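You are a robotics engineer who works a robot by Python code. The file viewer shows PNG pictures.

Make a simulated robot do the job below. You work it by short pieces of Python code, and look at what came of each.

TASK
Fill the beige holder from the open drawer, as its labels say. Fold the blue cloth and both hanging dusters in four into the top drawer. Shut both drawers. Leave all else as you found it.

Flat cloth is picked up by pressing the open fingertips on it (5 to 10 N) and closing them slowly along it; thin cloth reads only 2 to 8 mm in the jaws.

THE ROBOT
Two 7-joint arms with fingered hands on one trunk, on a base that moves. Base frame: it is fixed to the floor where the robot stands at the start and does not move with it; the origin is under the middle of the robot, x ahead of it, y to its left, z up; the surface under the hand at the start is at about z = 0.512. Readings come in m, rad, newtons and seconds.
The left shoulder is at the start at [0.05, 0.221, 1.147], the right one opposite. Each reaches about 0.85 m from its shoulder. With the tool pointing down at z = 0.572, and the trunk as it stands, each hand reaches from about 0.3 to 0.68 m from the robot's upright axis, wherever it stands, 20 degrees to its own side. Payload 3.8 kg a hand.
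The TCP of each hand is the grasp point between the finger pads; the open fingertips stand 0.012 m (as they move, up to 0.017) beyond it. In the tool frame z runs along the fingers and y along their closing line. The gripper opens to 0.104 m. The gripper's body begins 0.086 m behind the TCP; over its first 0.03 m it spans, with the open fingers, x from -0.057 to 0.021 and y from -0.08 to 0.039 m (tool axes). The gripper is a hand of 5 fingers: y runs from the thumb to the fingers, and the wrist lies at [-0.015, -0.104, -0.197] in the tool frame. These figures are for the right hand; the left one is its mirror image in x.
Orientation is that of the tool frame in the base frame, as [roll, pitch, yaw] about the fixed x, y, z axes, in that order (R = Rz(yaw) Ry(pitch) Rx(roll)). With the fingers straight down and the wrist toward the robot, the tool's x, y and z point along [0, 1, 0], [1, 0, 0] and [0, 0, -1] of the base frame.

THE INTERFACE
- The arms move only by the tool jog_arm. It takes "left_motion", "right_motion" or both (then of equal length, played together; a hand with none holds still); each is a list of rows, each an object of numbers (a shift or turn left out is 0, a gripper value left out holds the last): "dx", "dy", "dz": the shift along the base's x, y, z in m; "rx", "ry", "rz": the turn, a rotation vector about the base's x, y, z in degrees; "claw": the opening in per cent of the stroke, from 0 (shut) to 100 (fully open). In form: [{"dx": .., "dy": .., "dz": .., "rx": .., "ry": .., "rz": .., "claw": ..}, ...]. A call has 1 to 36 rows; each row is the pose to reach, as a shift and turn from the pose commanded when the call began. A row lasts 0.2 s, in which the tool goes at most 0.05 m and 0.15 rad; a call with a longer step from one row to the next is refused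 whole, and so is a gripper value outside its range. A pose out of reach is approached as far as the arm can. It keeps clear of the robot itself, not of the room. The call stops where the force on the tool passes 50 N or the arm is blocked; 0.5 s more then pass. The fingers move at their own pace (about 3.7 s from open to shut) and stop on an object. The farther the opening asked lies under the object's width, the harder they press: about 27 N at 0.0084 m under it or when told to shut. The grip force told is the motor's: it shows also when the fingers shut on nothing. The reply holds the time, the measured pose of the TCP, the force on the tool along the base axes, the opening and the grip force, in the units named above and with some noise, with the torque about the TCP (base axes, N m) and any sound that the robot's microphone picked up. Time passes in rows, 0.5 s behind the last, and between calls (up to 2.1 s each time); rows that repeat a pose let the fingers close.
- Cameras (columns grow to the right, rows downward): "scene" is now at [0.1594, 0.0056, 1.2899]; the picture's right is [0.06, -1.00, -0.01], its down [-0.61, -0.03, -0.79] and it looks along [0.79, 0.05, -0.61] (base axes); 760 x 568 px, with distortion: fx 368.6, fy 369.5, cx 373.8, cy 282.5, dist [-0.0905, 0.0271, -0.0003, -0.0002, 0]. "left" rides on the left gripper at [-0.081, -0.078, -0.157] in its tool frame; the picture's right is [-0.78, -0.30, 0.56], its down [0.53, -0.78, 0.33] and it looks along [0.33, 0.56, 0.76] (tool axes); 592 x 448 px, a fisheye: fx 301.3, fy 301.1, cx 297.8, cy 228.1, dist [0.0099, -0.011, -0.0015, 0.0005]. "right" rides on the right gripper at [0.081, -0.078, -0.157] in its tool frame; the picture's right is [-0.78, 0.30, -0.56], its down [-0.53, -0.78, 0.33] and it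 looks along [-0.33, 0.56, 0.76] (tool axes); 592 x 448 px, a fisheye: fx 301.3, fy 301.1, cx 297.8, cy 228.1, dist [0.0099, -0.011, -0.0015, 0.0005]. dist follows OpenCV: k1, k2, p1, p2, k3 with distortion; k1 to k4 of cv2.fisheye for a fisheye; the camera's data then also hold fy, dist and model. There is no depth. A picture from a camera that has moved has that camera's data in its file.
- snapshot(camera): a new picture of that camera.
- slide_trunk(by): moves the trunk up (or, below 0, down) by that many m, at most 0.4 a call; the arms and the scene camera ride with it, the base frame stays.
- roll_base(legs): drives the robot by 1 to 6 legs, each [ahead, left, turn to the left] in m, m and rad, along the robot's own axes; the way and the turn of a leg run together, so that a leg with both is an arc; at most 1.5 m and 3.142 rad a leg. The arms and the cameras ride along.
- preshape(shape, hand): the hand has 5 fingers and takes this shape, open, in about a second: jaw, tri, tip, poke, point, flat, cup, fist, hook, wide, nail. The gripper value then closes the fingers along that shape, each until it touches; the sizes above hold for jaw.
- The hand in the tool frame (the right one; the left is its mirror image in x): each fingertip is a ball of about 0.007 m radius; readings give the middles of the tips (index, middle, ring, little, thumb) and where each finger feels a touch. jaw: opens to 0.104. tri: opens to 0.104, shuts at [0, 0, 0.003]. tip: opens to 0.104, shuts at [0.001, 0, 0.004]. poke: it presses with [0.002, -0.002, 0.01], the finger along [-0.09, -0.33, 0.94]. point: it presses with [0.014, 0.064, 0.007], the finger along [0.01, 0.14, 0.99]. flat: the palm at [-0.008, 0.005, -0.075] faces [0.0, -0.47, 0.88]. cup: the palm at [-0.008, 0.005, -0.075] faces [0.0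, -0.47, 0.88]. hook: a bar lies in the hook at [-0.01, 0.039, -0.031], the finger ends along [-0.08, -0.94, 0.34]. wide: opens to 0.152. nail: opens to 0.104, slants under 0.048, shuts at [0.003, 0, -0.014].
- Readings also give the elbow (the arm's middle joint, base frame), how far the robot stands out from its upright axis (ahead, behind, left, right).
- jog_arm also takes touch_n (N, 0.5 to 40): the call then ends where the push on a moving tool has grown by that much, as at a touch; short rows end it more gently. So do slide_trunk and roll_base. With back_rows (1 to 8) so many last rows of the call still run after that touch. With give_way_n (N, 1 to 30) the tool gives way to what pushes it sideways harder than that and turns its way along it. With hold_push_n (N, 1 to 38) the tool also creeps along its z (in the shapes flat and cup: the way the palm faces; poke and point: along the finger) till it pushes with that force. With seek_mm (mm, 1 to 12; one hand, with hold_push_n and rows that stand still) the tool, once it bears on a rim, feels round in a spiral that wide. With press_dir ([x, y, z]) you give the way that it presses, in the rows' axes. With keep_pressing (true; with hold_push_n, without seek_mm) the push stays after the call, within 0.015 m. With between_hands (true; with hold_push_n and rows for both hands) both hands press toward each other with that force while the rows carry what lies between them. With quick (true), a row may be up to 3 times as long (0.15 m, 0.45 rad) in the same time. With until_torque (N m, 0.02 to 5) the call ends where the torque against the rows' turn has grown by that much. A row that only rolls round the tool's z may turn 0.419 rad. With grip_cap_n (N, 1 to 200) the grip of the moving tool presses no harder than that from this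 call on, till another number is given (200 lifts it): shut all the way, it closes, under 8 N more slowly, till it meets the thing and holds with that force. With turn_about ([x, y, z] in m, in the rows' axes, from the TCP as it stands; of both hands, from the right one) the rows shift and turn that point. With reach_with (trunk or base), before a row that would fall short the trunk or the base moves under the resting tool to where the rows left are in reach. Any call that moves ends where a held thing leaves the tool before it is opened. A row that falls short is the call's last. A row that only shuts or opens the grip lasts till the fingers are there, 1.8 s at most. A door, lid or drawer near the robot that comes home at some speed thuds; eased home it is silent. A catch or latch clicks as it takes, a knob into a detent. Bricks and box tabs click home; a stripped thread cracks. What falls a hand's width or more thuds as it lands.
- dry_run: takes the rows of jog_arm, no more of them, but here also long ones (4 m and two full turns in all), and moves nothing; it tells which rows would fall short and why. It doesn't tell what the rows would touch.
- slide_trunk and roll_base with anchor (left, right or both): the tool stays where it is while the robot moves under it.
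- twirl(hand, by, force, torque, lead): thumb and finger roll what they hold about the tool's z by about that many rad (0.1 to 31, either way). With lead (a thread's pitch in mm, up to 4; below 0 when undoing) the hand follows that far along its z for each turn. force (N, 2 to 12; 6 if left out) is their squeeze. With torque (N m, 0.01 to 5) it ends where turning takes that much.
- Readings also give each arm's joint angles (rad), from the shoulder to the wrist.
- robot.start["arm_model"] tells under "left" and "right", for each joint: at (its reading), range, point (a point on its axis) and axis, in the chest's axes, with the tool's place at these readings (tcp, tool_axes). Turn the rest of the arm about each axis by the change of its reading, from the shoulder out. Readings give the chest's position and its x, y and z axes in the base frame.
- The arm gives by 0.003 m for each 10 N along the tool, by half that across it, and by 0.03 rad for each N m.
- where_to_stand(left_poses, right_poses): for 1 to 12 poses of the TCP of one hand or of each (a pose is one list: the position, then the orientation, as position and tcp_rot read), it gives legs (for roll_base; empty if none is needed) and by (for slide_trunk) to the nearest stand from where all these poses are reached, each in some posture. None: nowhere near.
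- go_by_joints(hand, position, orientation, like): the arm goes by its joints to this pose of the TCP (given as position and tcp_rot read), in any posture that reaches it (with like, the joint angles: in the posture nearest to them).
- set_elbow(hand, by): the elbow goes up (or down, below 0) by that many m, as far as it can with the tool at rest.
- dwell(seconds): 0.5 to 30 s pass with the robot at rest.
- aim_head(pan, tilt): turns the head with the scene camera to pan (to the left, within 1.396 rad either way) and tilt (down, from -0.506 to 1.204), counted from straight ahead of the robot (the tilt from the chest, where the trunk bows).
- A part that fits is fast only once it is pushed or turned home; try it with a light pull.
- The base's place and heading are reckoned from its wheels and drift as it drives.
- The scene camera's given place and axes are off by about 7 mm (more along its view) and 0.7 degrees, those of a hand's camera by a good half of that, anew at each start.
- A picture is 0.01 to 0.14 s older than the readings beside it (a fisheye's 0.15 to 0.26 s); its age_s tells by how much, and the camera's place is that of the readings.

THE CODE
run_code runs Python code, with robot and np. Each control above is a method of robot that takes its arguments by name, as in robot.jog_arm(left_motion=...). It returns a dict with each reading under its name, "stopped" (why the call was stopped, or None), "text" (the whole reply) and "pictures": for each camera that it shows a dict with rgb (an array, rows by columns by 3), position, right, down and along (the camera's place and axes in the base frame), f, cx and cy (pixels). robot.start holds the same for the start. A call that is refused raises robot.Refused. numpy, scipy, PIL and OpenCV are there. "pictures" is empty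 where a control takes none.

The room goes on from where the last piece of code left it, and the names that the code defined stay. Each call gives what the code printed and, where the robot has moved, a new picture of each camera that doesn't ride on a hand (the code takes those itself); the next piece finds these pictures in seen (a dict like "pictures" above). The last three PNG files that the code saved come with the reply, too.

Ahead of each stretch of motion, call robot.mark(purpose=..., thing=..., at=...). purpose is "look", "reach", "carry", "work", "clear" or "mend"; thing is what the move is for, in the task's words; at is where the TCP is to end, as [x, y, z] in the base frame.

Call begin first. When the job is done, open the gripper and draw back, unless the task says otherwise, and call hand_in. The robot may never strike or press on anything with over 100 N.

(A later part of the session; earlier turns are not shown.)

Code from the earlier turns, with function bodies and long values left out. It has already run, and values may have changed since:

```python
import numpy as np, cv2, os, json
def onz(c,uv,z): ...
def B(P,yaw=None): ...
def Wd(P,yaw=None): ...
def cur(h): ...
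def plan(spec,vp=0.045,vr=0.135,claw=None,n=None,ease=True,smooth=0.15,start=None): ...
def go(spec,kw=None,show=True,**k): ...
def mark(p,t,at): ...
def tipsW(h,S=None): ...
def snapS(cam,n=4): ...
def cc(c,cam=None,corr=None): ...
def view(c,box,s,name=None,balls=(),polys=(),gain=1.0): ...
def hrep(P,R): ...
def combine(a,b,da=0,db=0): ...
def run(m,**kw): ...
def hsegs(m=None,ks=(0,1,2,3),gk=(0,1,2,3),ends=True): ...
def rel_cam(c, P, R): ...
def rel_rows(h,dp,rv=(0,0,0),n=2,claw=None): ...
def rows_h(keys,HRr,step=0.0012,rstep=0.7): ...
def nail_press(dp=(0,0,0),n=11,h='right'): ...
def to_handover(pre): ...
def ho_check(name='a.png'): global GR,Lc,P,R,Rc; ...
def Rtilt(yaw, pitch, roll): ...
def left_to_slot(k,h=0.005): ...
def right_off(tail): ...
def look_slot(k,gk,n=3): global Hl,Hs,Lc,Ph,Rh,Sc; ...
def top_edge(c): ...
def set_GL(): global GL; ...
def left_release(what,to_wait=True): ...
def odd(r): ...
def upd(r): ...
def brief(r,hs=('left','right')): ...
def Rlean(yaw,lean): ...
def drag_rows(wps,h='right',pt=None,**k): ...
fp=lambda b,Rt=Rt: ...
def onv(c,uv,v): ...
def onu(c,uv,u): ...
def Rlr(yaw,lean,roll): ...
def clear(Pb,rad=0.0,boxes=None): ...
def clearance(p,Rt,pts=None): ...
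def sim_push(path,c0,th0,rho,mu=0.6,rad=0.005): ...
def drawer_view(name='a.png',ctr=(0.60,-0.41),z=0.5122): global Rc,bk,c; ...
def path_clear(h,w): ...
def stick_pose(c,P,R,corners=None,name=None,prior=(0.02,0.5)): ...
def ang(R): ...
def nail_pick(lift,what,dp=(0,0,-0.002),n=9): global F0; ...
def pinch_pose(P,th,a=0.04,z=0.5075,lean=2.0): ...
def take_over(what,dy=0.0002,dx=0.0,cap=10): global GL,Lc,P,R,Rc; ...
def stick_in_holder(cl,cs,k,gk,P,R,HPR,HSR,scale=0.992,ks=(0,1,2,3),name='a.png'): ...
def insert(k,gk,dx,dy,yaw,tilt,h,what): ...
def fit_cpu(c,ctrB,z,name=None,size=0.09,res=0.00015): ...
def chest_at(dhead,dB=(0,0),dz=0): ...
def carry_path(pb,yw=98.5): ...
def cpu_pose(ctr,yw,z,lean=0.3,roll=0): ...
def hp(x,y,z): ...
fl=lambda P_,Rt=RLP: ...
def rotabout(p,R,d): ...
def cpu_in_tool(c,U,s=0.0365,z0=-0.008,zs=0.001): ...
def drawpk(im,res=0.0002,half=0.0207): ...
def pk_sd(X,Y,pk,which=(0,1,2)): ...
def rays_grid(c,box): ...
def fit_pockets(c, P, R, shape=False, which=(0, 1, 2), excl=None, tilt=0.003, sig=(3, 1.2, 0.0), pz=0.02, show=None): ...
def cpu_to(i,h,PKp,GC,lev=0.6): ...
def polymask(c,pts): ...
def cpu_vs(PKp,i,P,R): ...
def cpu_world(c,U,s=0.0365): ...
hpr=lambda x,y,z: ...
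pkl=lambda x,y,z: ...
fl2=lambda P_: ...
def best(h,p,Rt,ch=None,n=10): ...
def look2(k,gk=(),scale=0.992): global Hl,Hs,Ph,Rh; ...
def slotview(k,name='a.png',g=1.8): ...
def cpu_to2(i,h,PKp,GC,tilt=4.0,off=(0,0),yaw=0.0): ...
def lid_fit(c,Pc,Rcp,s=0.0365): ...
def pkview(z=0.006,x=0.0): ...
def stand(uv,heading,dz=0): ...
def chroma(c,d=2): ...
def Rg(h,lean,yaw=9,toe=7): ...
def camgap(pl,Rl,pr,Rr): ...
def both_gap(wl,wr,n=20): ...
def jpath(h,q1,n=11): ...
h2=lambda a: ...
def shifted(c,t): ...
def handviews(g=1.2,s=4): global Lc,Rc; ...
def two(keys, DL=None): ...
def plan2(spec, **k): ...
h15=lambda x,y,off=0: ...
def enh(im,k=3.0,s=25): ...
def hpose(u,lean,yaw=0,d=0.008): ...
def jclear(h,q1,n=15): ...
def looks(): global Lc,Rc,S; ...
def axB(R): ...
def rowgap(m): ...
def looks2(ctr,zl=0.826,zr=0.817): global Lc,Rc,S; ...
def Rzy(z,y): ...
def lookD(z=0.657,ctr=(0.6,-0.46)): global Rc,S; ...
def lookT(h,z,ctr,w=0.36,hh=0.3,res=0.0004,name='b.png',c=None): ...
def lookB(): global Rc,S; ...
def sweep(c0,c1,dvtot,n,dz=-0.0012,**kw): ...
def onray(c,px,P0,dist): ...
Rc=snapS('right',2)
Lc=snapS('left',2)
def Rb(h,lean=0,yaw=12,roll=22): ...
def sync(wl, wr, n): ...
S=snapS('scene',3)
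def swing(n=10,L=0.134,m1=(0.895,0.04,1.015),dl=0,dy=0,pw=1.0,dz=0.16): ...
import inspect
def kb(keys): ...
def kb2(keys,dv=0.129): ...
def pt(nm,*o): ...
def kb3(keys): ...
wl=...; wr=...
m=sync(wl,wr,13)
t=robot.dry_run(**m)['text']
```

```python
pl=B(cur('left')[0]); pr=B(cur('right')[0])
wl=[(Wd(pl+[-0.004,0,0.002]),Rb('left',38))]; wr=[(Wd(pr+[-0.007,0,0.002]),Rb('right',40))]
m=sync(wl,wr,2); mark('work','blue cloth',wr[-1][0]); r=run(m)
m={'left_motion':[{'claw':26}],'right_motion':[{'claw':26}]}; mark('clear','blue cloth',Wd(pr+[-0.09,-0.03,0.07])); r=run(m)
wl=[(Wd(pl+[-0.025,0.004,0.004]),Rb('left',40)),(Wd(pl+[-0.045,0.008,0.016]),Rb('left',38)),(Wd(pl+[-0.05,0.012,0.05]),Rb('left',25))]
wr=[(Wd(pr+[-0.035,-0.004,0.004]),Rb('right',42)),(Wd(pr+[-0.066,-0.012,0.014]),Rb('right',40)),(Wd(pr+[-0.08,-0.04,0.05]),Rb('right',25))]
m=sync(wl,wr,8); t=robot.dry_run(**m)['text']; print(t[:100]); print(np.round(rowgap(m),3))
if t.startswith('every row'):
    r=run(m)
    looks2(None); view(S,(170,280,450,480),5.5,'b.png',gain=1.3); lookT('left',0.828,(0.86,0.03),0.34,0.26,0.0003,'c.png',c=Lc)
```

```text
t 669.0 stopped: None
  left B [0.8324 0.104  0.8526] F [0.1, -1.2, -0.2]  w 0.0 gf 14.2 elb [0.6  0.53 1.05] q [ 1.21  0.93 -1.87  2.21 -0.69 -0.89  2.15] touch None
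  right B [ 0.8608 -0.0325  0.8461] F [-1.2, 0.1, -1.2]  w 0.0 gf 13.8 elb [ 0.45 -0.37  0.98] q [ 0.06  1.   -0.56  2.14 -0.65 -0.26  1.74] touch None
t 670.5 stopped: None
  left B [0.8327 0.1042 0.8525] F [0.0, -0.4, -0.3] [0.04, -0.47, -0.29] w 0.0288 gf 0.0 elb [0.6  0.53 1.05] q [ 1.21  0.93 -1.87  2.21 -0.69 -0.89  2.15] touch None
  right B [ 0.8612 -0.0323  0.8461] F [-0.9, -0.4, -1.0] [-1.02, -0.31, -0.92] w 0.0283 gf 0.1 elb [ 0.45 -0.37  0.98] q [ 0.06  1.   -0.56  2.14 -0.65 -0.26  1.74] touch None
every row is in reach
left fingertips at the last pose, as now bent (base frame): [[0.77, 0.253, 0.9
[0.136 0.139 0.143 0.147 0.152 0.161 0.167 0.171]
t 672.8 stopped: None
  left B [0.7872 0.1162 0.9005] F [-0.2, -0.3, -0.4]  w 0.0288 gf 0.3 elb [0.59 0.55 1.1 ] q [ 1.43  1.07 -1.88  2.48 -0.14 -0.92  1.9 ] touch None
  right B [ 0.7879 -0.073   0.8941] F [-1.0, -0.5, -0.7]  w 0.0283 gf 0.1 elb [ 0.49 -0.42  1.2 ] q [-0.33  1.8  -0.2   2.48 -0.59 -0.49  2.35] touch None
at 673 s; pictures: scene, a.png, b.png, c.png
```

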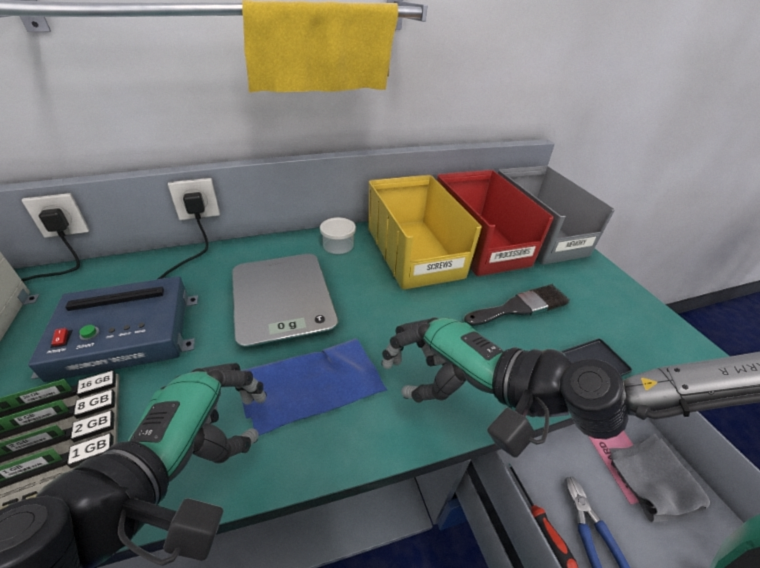

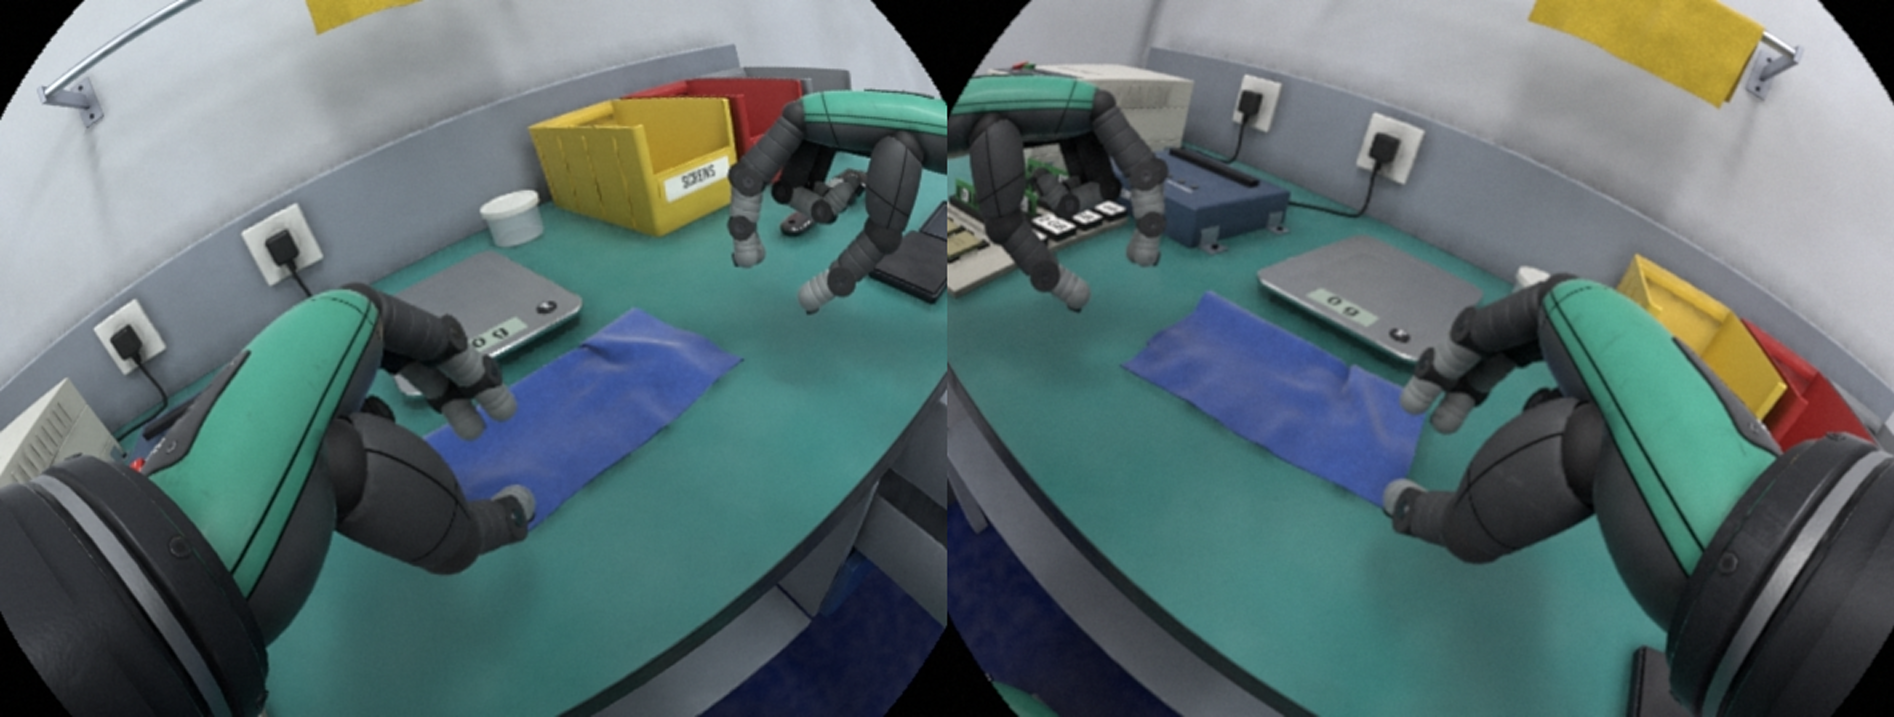

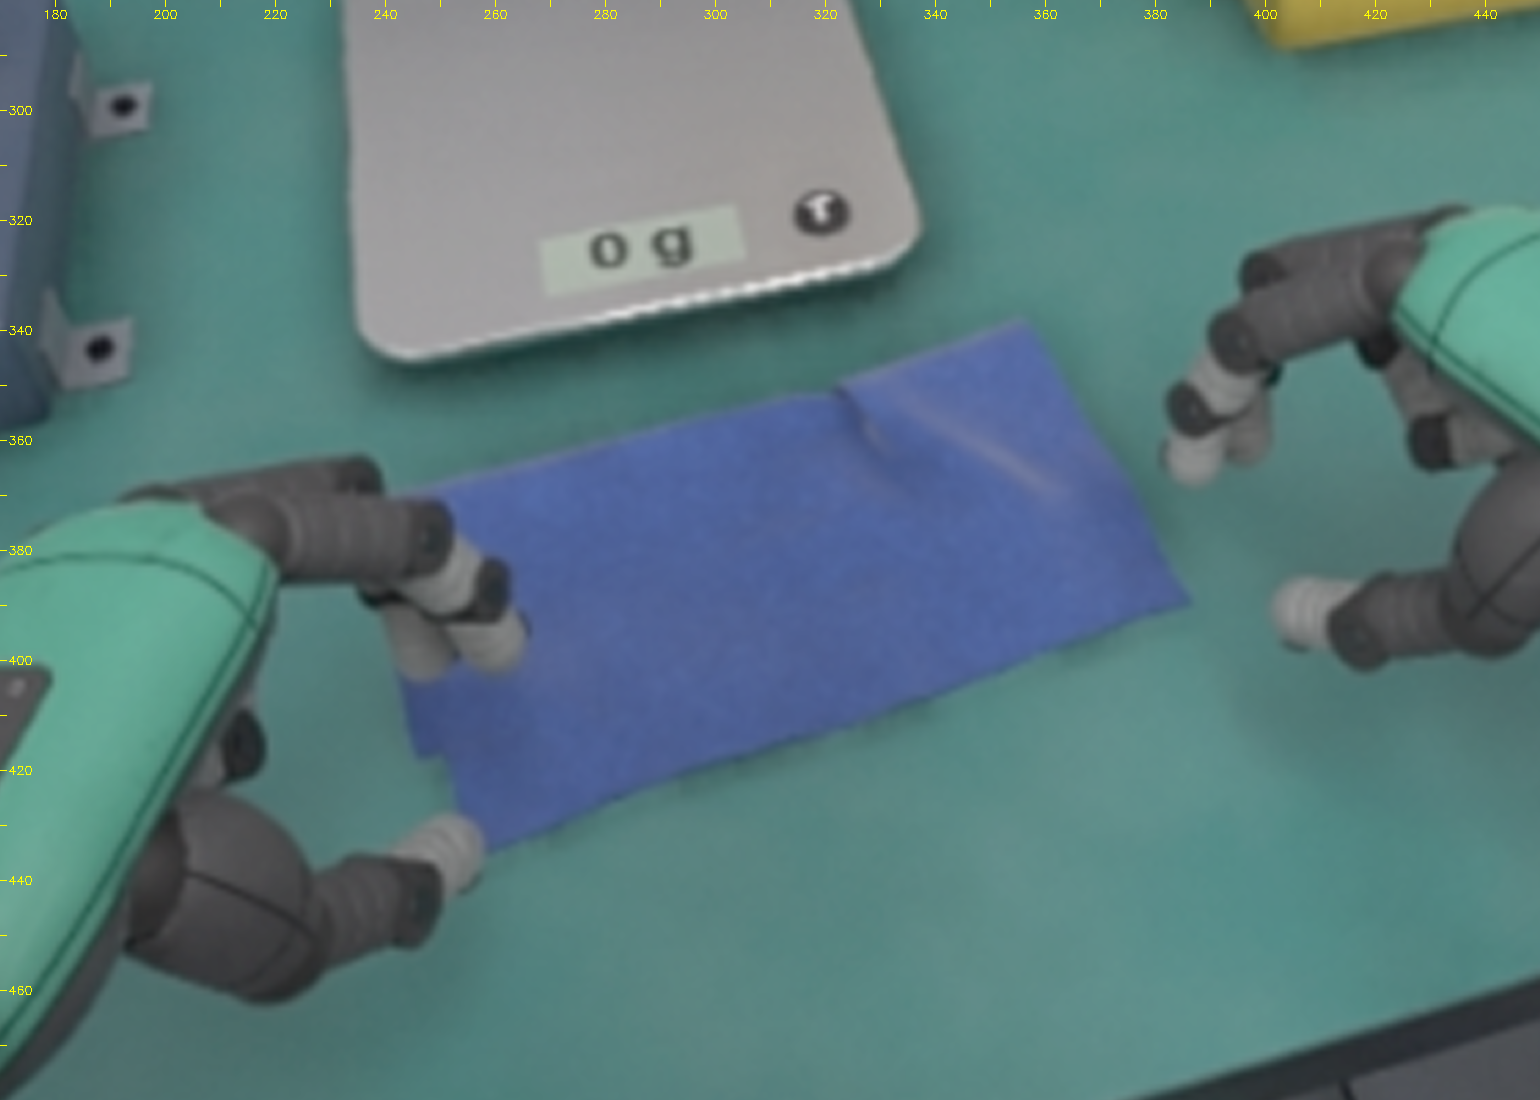

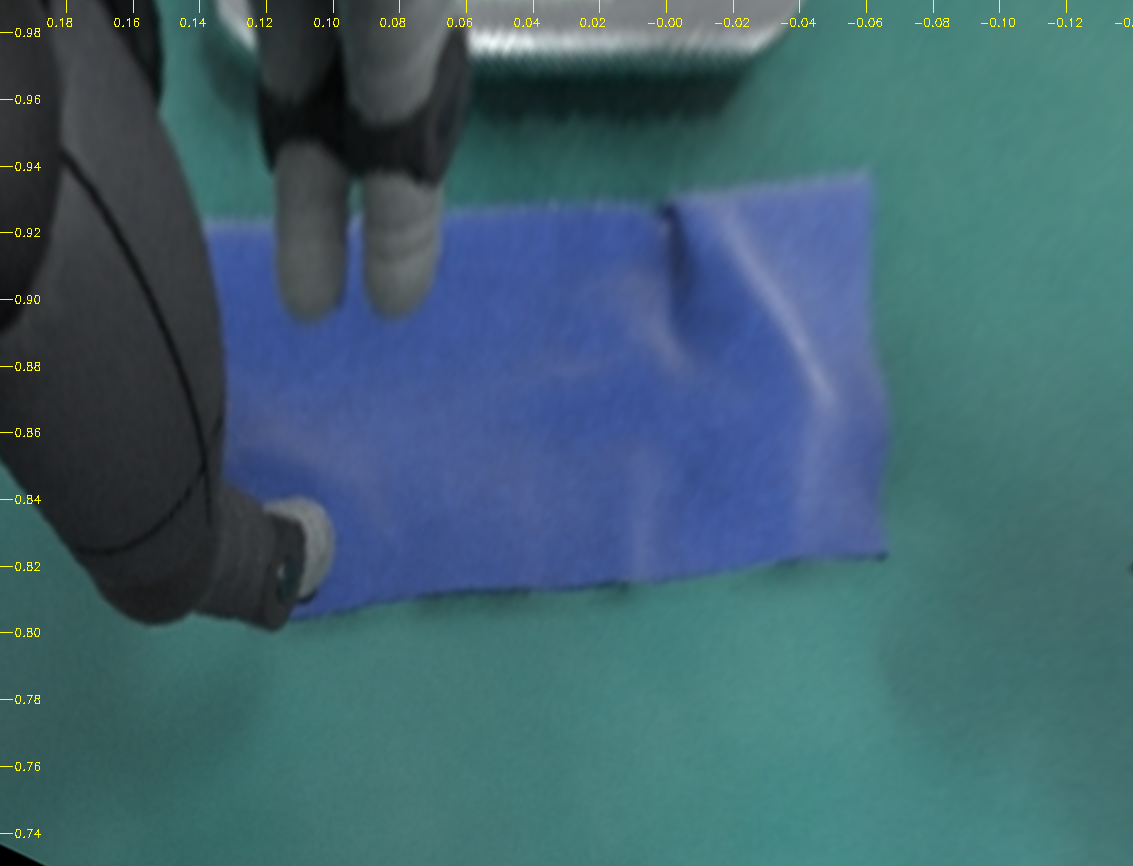

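```python
cl,cr,cs=cc(Lc),cc(Rc),cc(S)
for p in [(356,338.5),(340,344),(323,350.5),(386.5,389),(245.5,417.5),(256,436)]: print(p,B(onz(cs,p,0.827)).round(3))
Rr_w=Rlr(3,8,-55)
spec={'left':[(Wd([0.85,0.05,0.915]),Rlr(-5,10,12)),(Wd([0.912,-0.026,0.875]),Rlr(0,0,4))],'right':[(Wd([0.82,-0.15,0.935]),Rlr(8,16,-38)),(Wd([0.86,-0.23,0.965]),Rr_w)]}
m=plan(spec,vp=0.03,claw={'left':30,'right':42}); print(len(m['left_motion'])); print(robot.dry_run(**m)['text']); print(np.round(rowgap(m),3))
```

```text
(356, 338.5) [ 0.925 -0.046  0.827]
(340, 344) [ 0.92  -0.018  0.827]
(323, 350.5) [0.914 0.012 0.827]
(386.5, 389) [ 0.819 -0.065  0.827]
(245.5, 417.5) [0.825 0.137 0.827]
(256, 436) [0.795 0.125 0.827]
8
every row is in reach
left fingertips at the last pose, as now bent (base frame): [[0.923, 0.142, 0.872], [0.92, 0.158, 0.87], [0.888, 0.174, 0.928], [0.885, 0.186, 0.934], [0.879, 0.143, 0.872]]
right fingertips at the last pose, as now bent (base frame): [[0.905, -0.05, 0.973], [0.909, -0.059, 0.959], [0.894, -0.122, 0.975], [0.897, -0.135, 0.969], [0.866, -0.066, 0.96]]
[0.169 0.166 0.162 0.163 0.168 0.155 0.146 0.142]
at 673 s; pictures: scene
```

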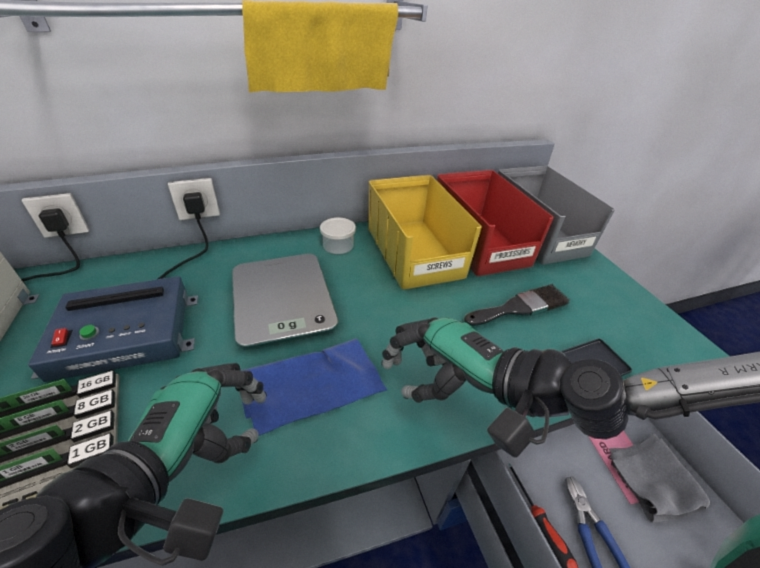

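```python
spec['left'][-1]=(Wd([0.912,-0.023,0.868]),Rlr(4,0,4))
m=plan(spec,vp=0.03,claw={'left':30,'right':42},n=10); mark('reach','blue cloth',Wd([0.914,-0.023,0.835])); r=run(m)
looks2(None); lookT('left',0.827,(0.88,0.0),0.26,0.2,0.0002,'c.png',c=Lc);lookT('right',0.821,(0.88,0.0),0.34,0.2,0.00025,'b.png',c=Rc)
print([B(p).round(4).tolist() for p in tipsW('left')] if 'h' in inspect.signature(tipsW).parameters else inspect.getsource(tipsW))
```

```text
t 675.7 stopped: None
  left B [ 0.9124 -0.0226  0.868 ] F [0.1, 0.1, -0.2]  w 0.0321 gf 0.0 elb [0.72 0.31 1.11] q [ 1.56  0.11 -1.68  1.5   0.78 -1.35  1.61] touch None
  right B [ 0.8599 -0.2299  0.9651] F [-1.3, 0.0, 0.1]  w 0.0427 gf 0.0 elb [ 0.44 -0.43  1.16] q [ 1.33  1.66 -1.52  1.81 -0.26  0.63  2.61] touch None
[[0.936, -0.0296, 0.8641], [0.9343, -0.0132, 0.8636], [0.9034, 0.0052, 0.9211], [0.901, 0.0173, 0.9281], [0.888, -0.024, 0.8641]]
at 676 s; pictures: scene, a.png, c.png, b.png
```

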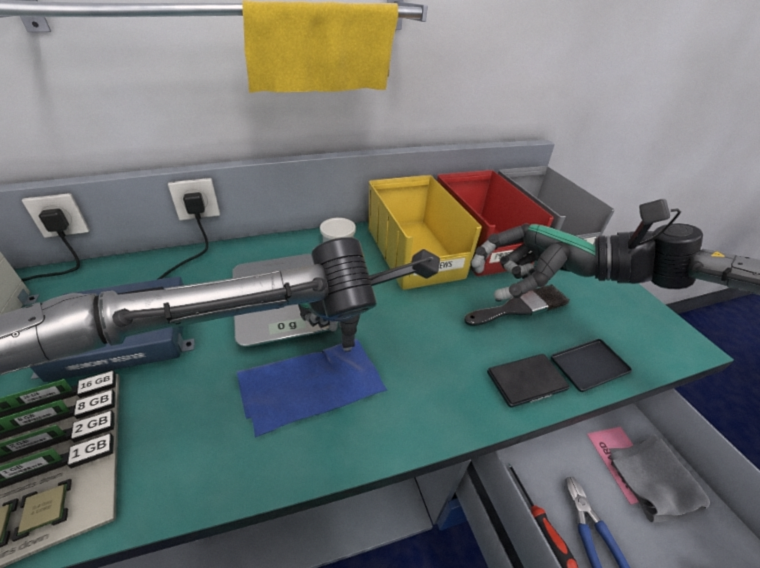

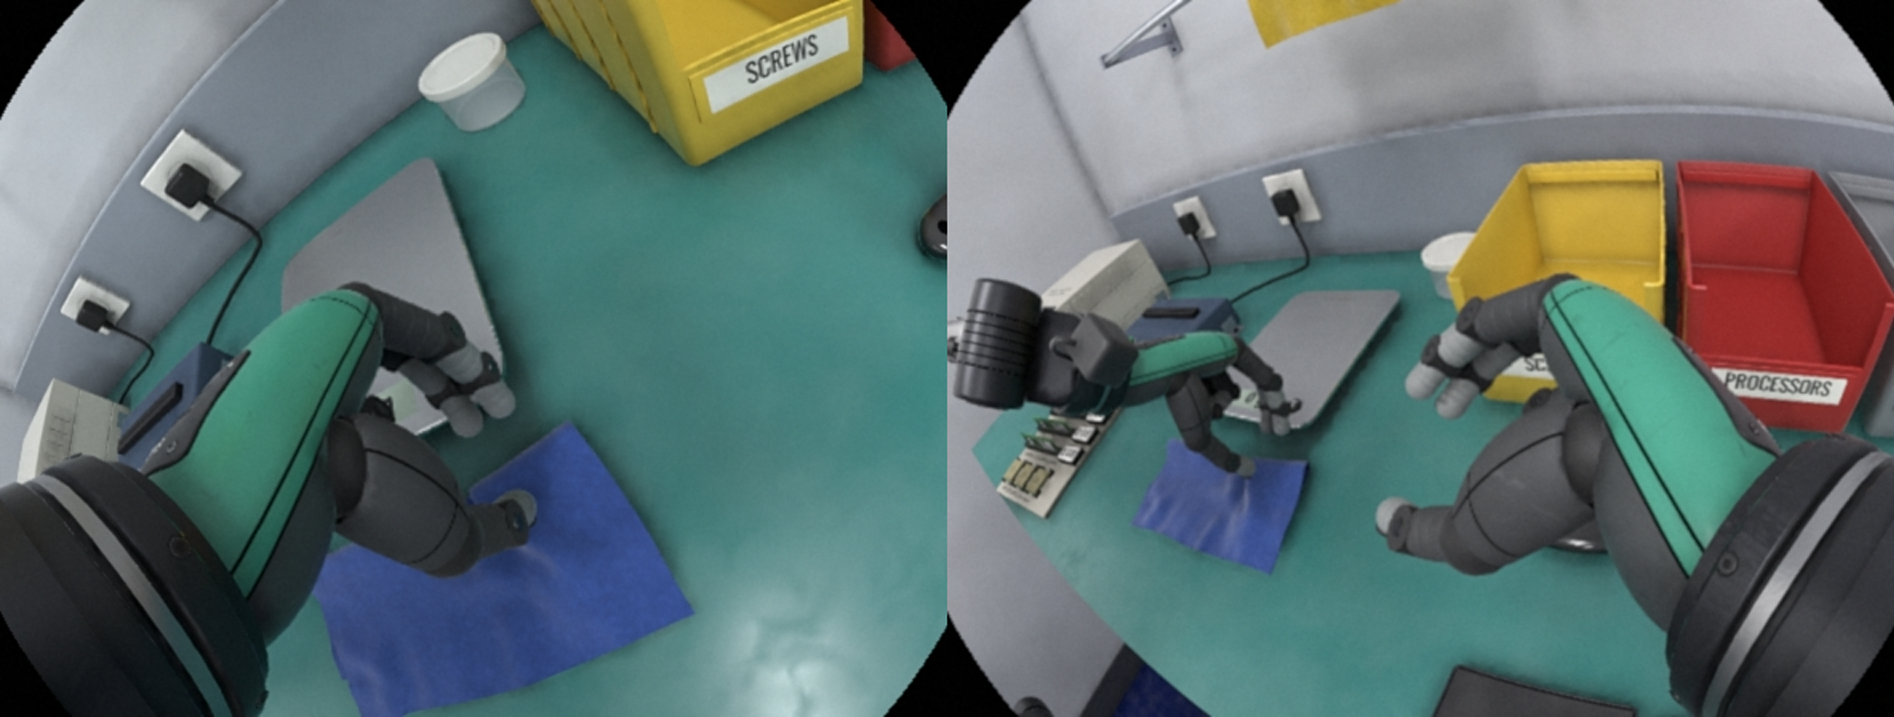

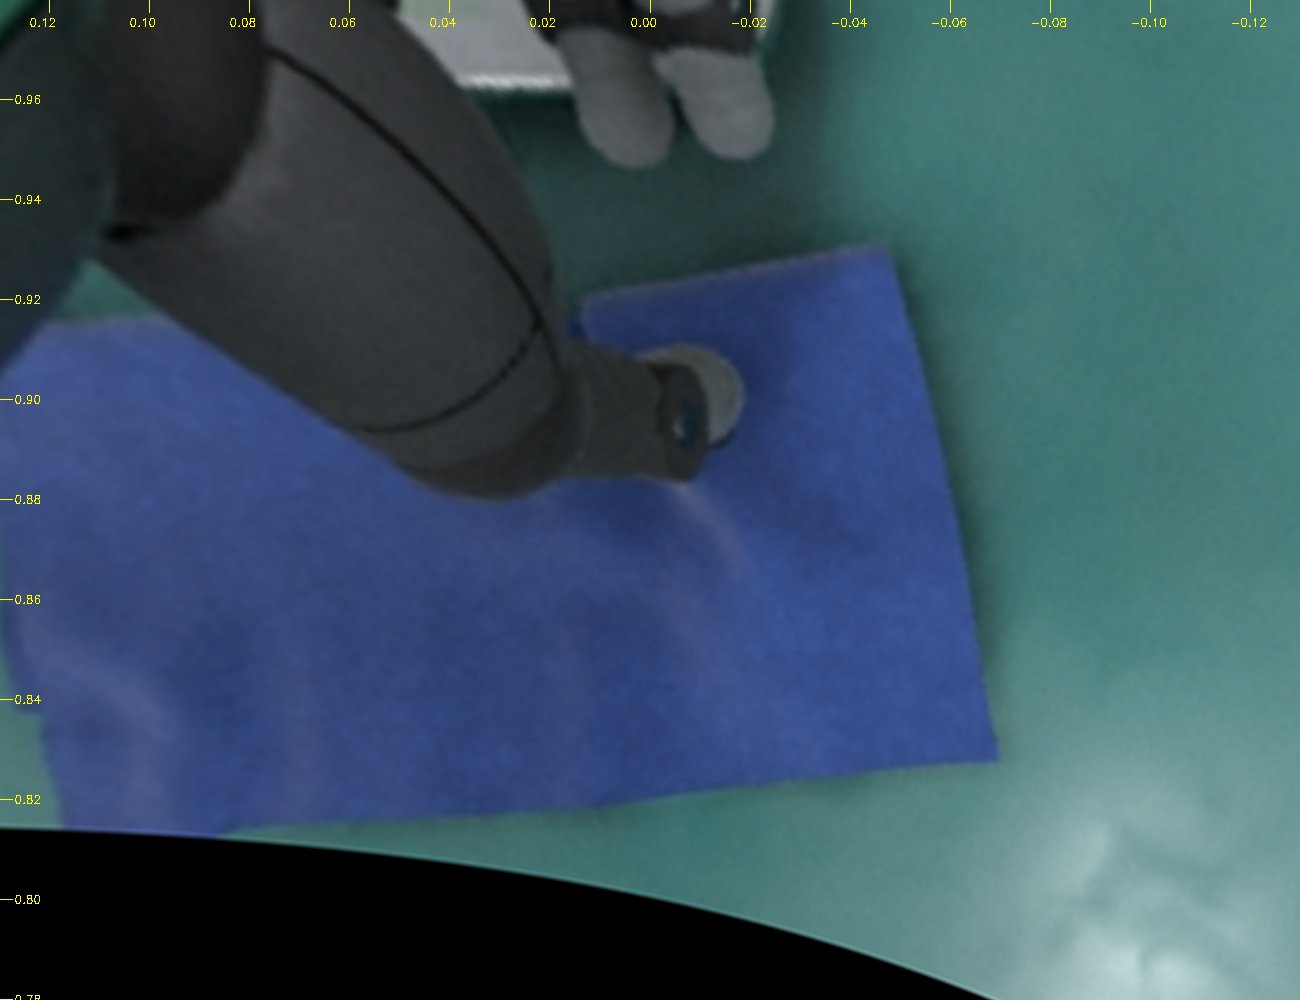

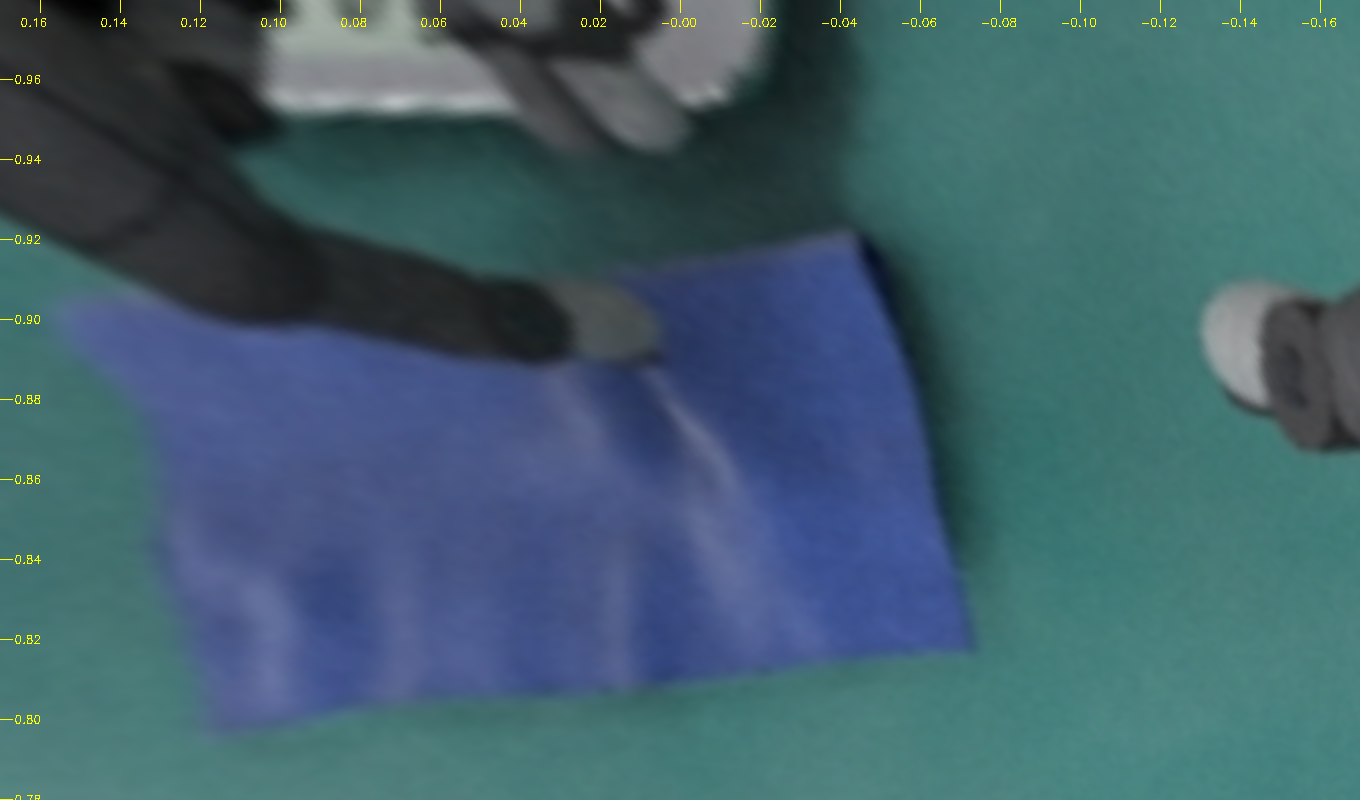

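```python
r=go({'left':[(Wd([0.914,-0.022,0.848]),Rlr(7,0,4))]},claw={'left':25},vp=0.02)
r=go({'left':[(Wd([0.914,-0.022,0.828]),Rlr(7,0,4))]},vp=0.005,ease=False,kw=dict(touch_n=3.0))
print([B(p).round(4).tolist() for p in tipsW('left')])
Rc=snapS('right',4); view(cc(Rc),(100,200,280,370),7,'a.png',gain=1.3); Lc=snapS('left',4); view(cc(Lc),(230,190,430,390),6,'b.png',gain=1.3)
```

```text
t 676.5 stopped: None
  left B [ 0.9146 -0.0227  0.8476] F [0.3, -0.2, -0.1]  w 0.0248 gf 0.1 elb [0.72 0.31 1.1 ] q [ 1.54  0.08 -1.72  1.46  0.76 -1.34  1.68] touch None
  !! stopped in row 4 (left hand): the force on the tool changed by as much as was asked; the commanded pose now lies on the row's line, as far along as the tool got
t 678.0 stopped: stopped in row 4 (left hand): the force on the tool changed by as much as was asked; the c
  left B [ 0.9136 -0.0221  0.8343] F [-0.6, 0.0, 0.8]  w 0.026 gf 0.1 elb [0.72 0.3  1.1 ] q [ 1.51  0.08 -1.73  1.45  0.73 -1.33  1.69] touch [None, [0.0082, 0.043, -0.0049], None, None, None]
[[0.9344, -0.0294, 0.8311], [0.9323, -0.0109, 0.8316], [0.9022, 0.0061, 0.8868], [0.8996, 0.0171, 0.8925], [0.8921, -0.0252, 0.8314]]
at 678 s; pictures: scene, a.png, b.png
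```

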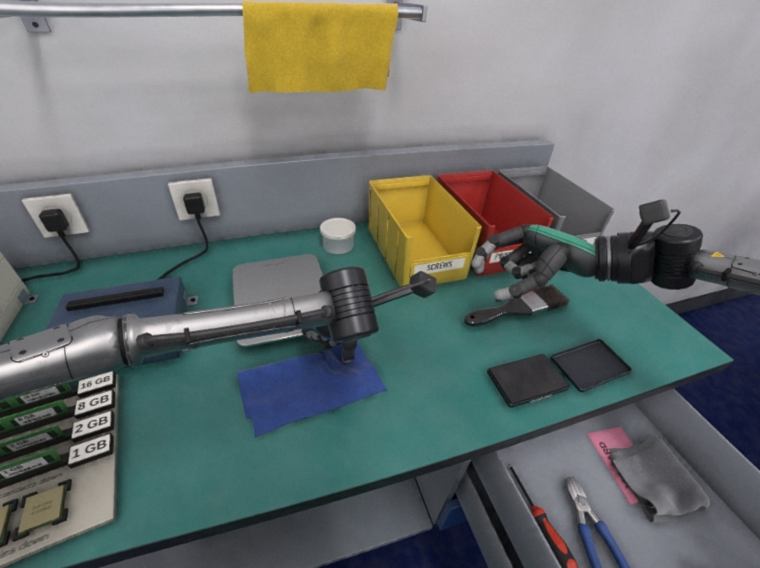

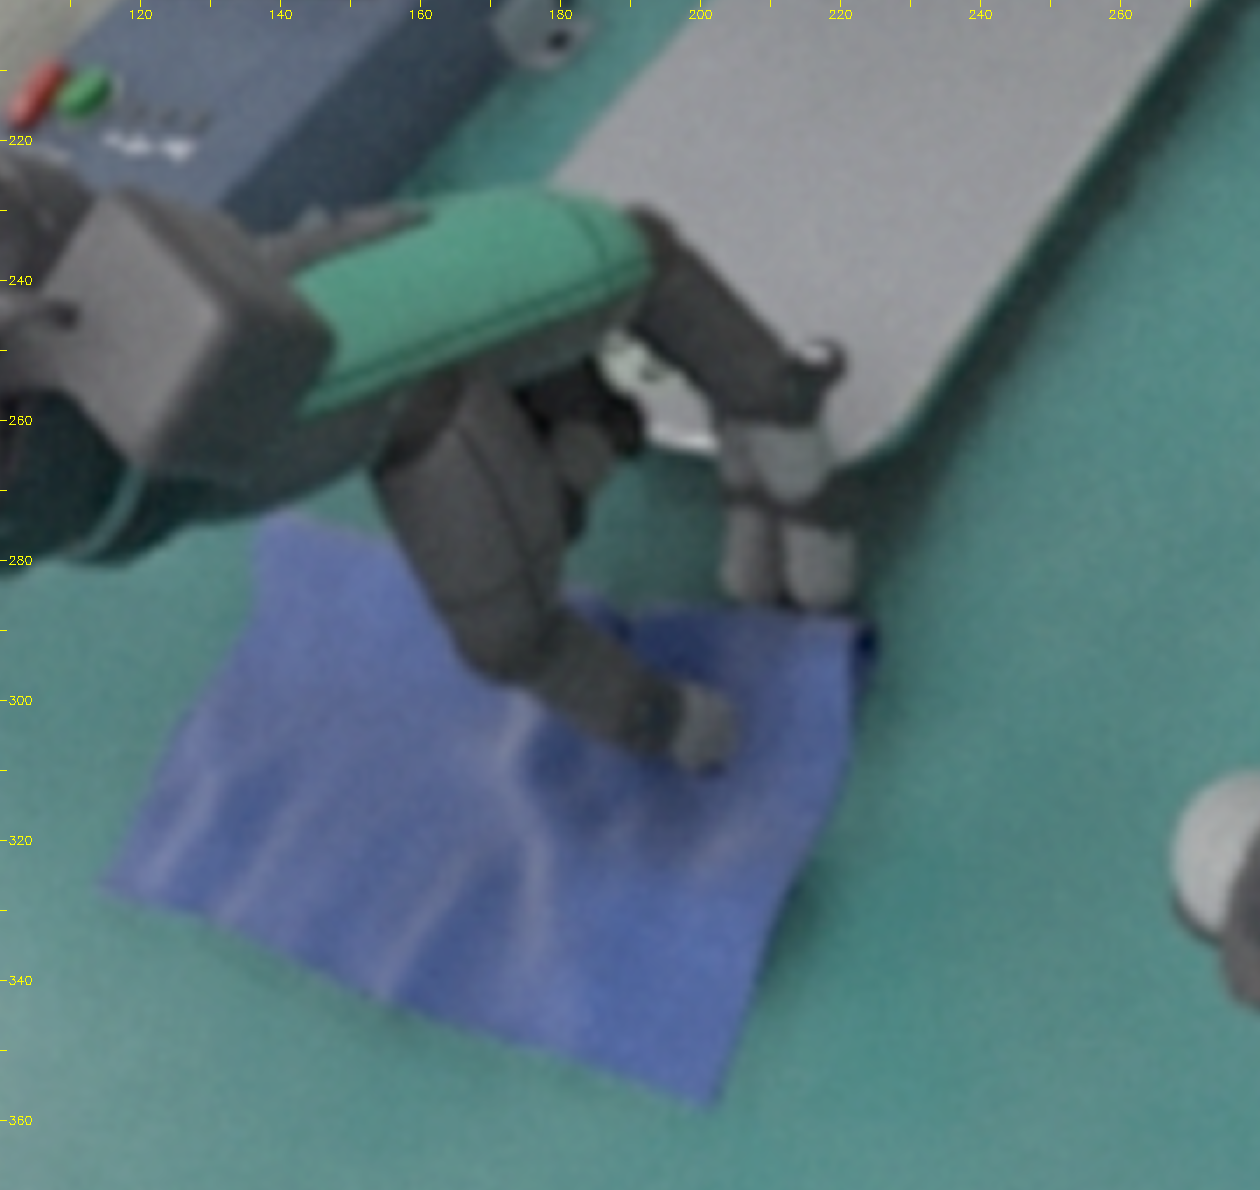

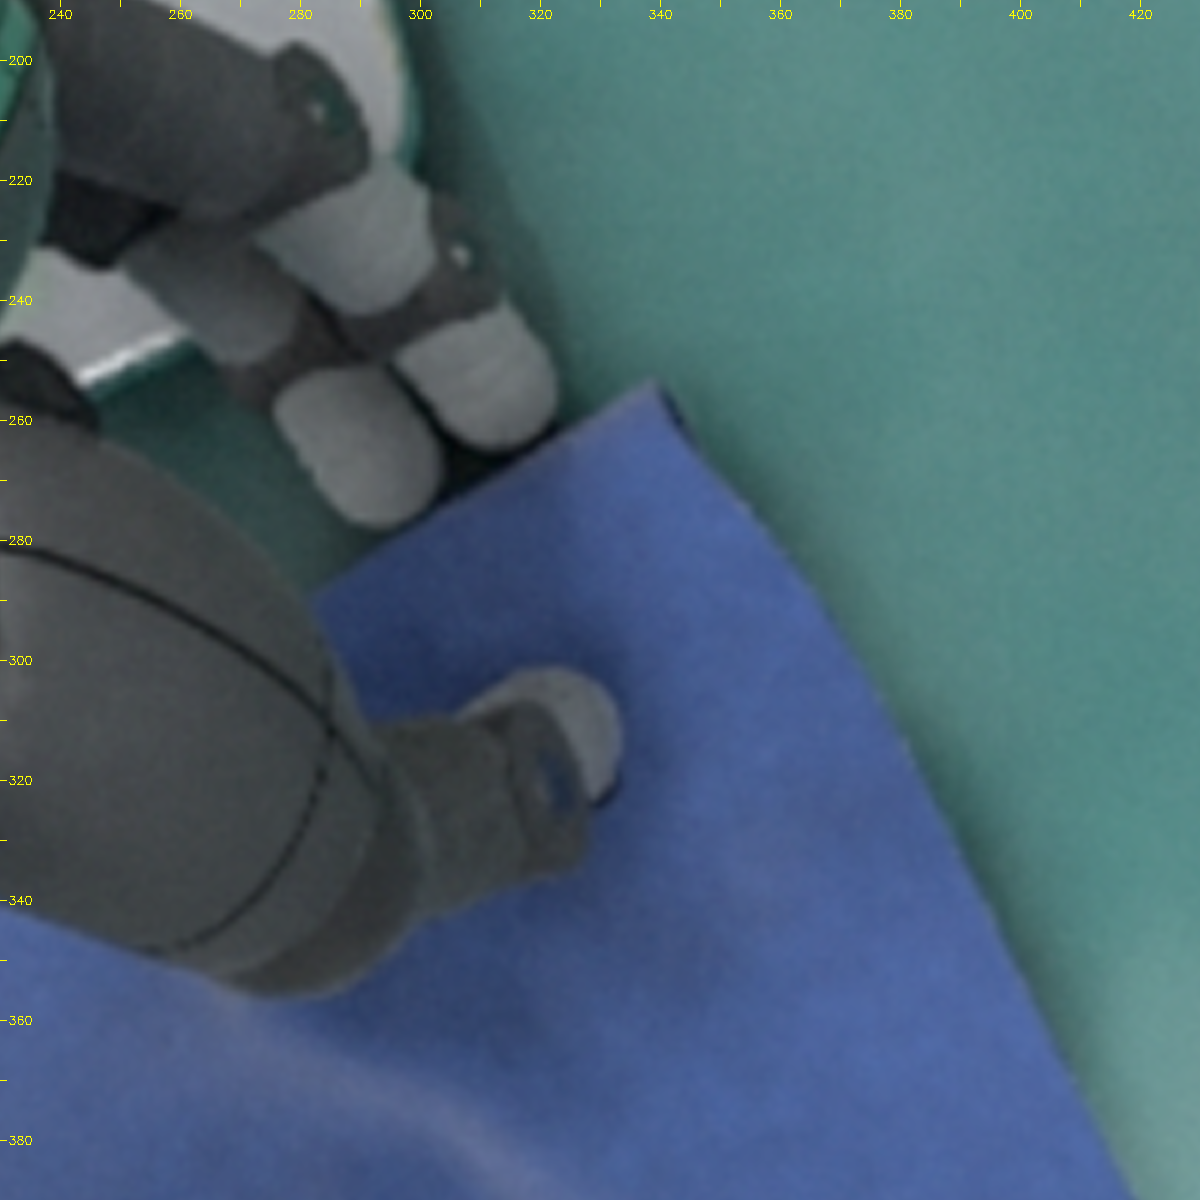

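```python
d=Wd([-0.003,0,-0.0008])
rows=[dict(dx=d[0]*f,dy=d[1]*f,dz=d[2]*f,claw=c) for f,c in [(0.6,20),(1,15),(1,10),(1,5),(1,0),(1,0),(1,0)]]
mark('reach','blue cloth',Wd([0.911,-0.022,0.834])); r=run({'left_motion':rows},grip_cap_n=14)
Rc=snapS('right',4); view(cc(Rc),(100,200,280,370),7,'a.png',gain=1.3); Lc=snapS('left',4); view(cc(Lc),(230,190,470,420),5,'b.png',gain=1.3)
```

```text
t 679.9 stopped: None
  left B [ 0.9113 -0.0219  0.8337] F [0.2, -0.2, 0.1] [-0.04, -0.14, 0.08] w 0.0069 gf 13.5 elb [0.72 0.31 1.1 ] q [ 1.51  0.08 -1.73  1.46  0.73 -1.34  1.69] touch None
at 680 s; pictures: scene, a.png, b.png
```

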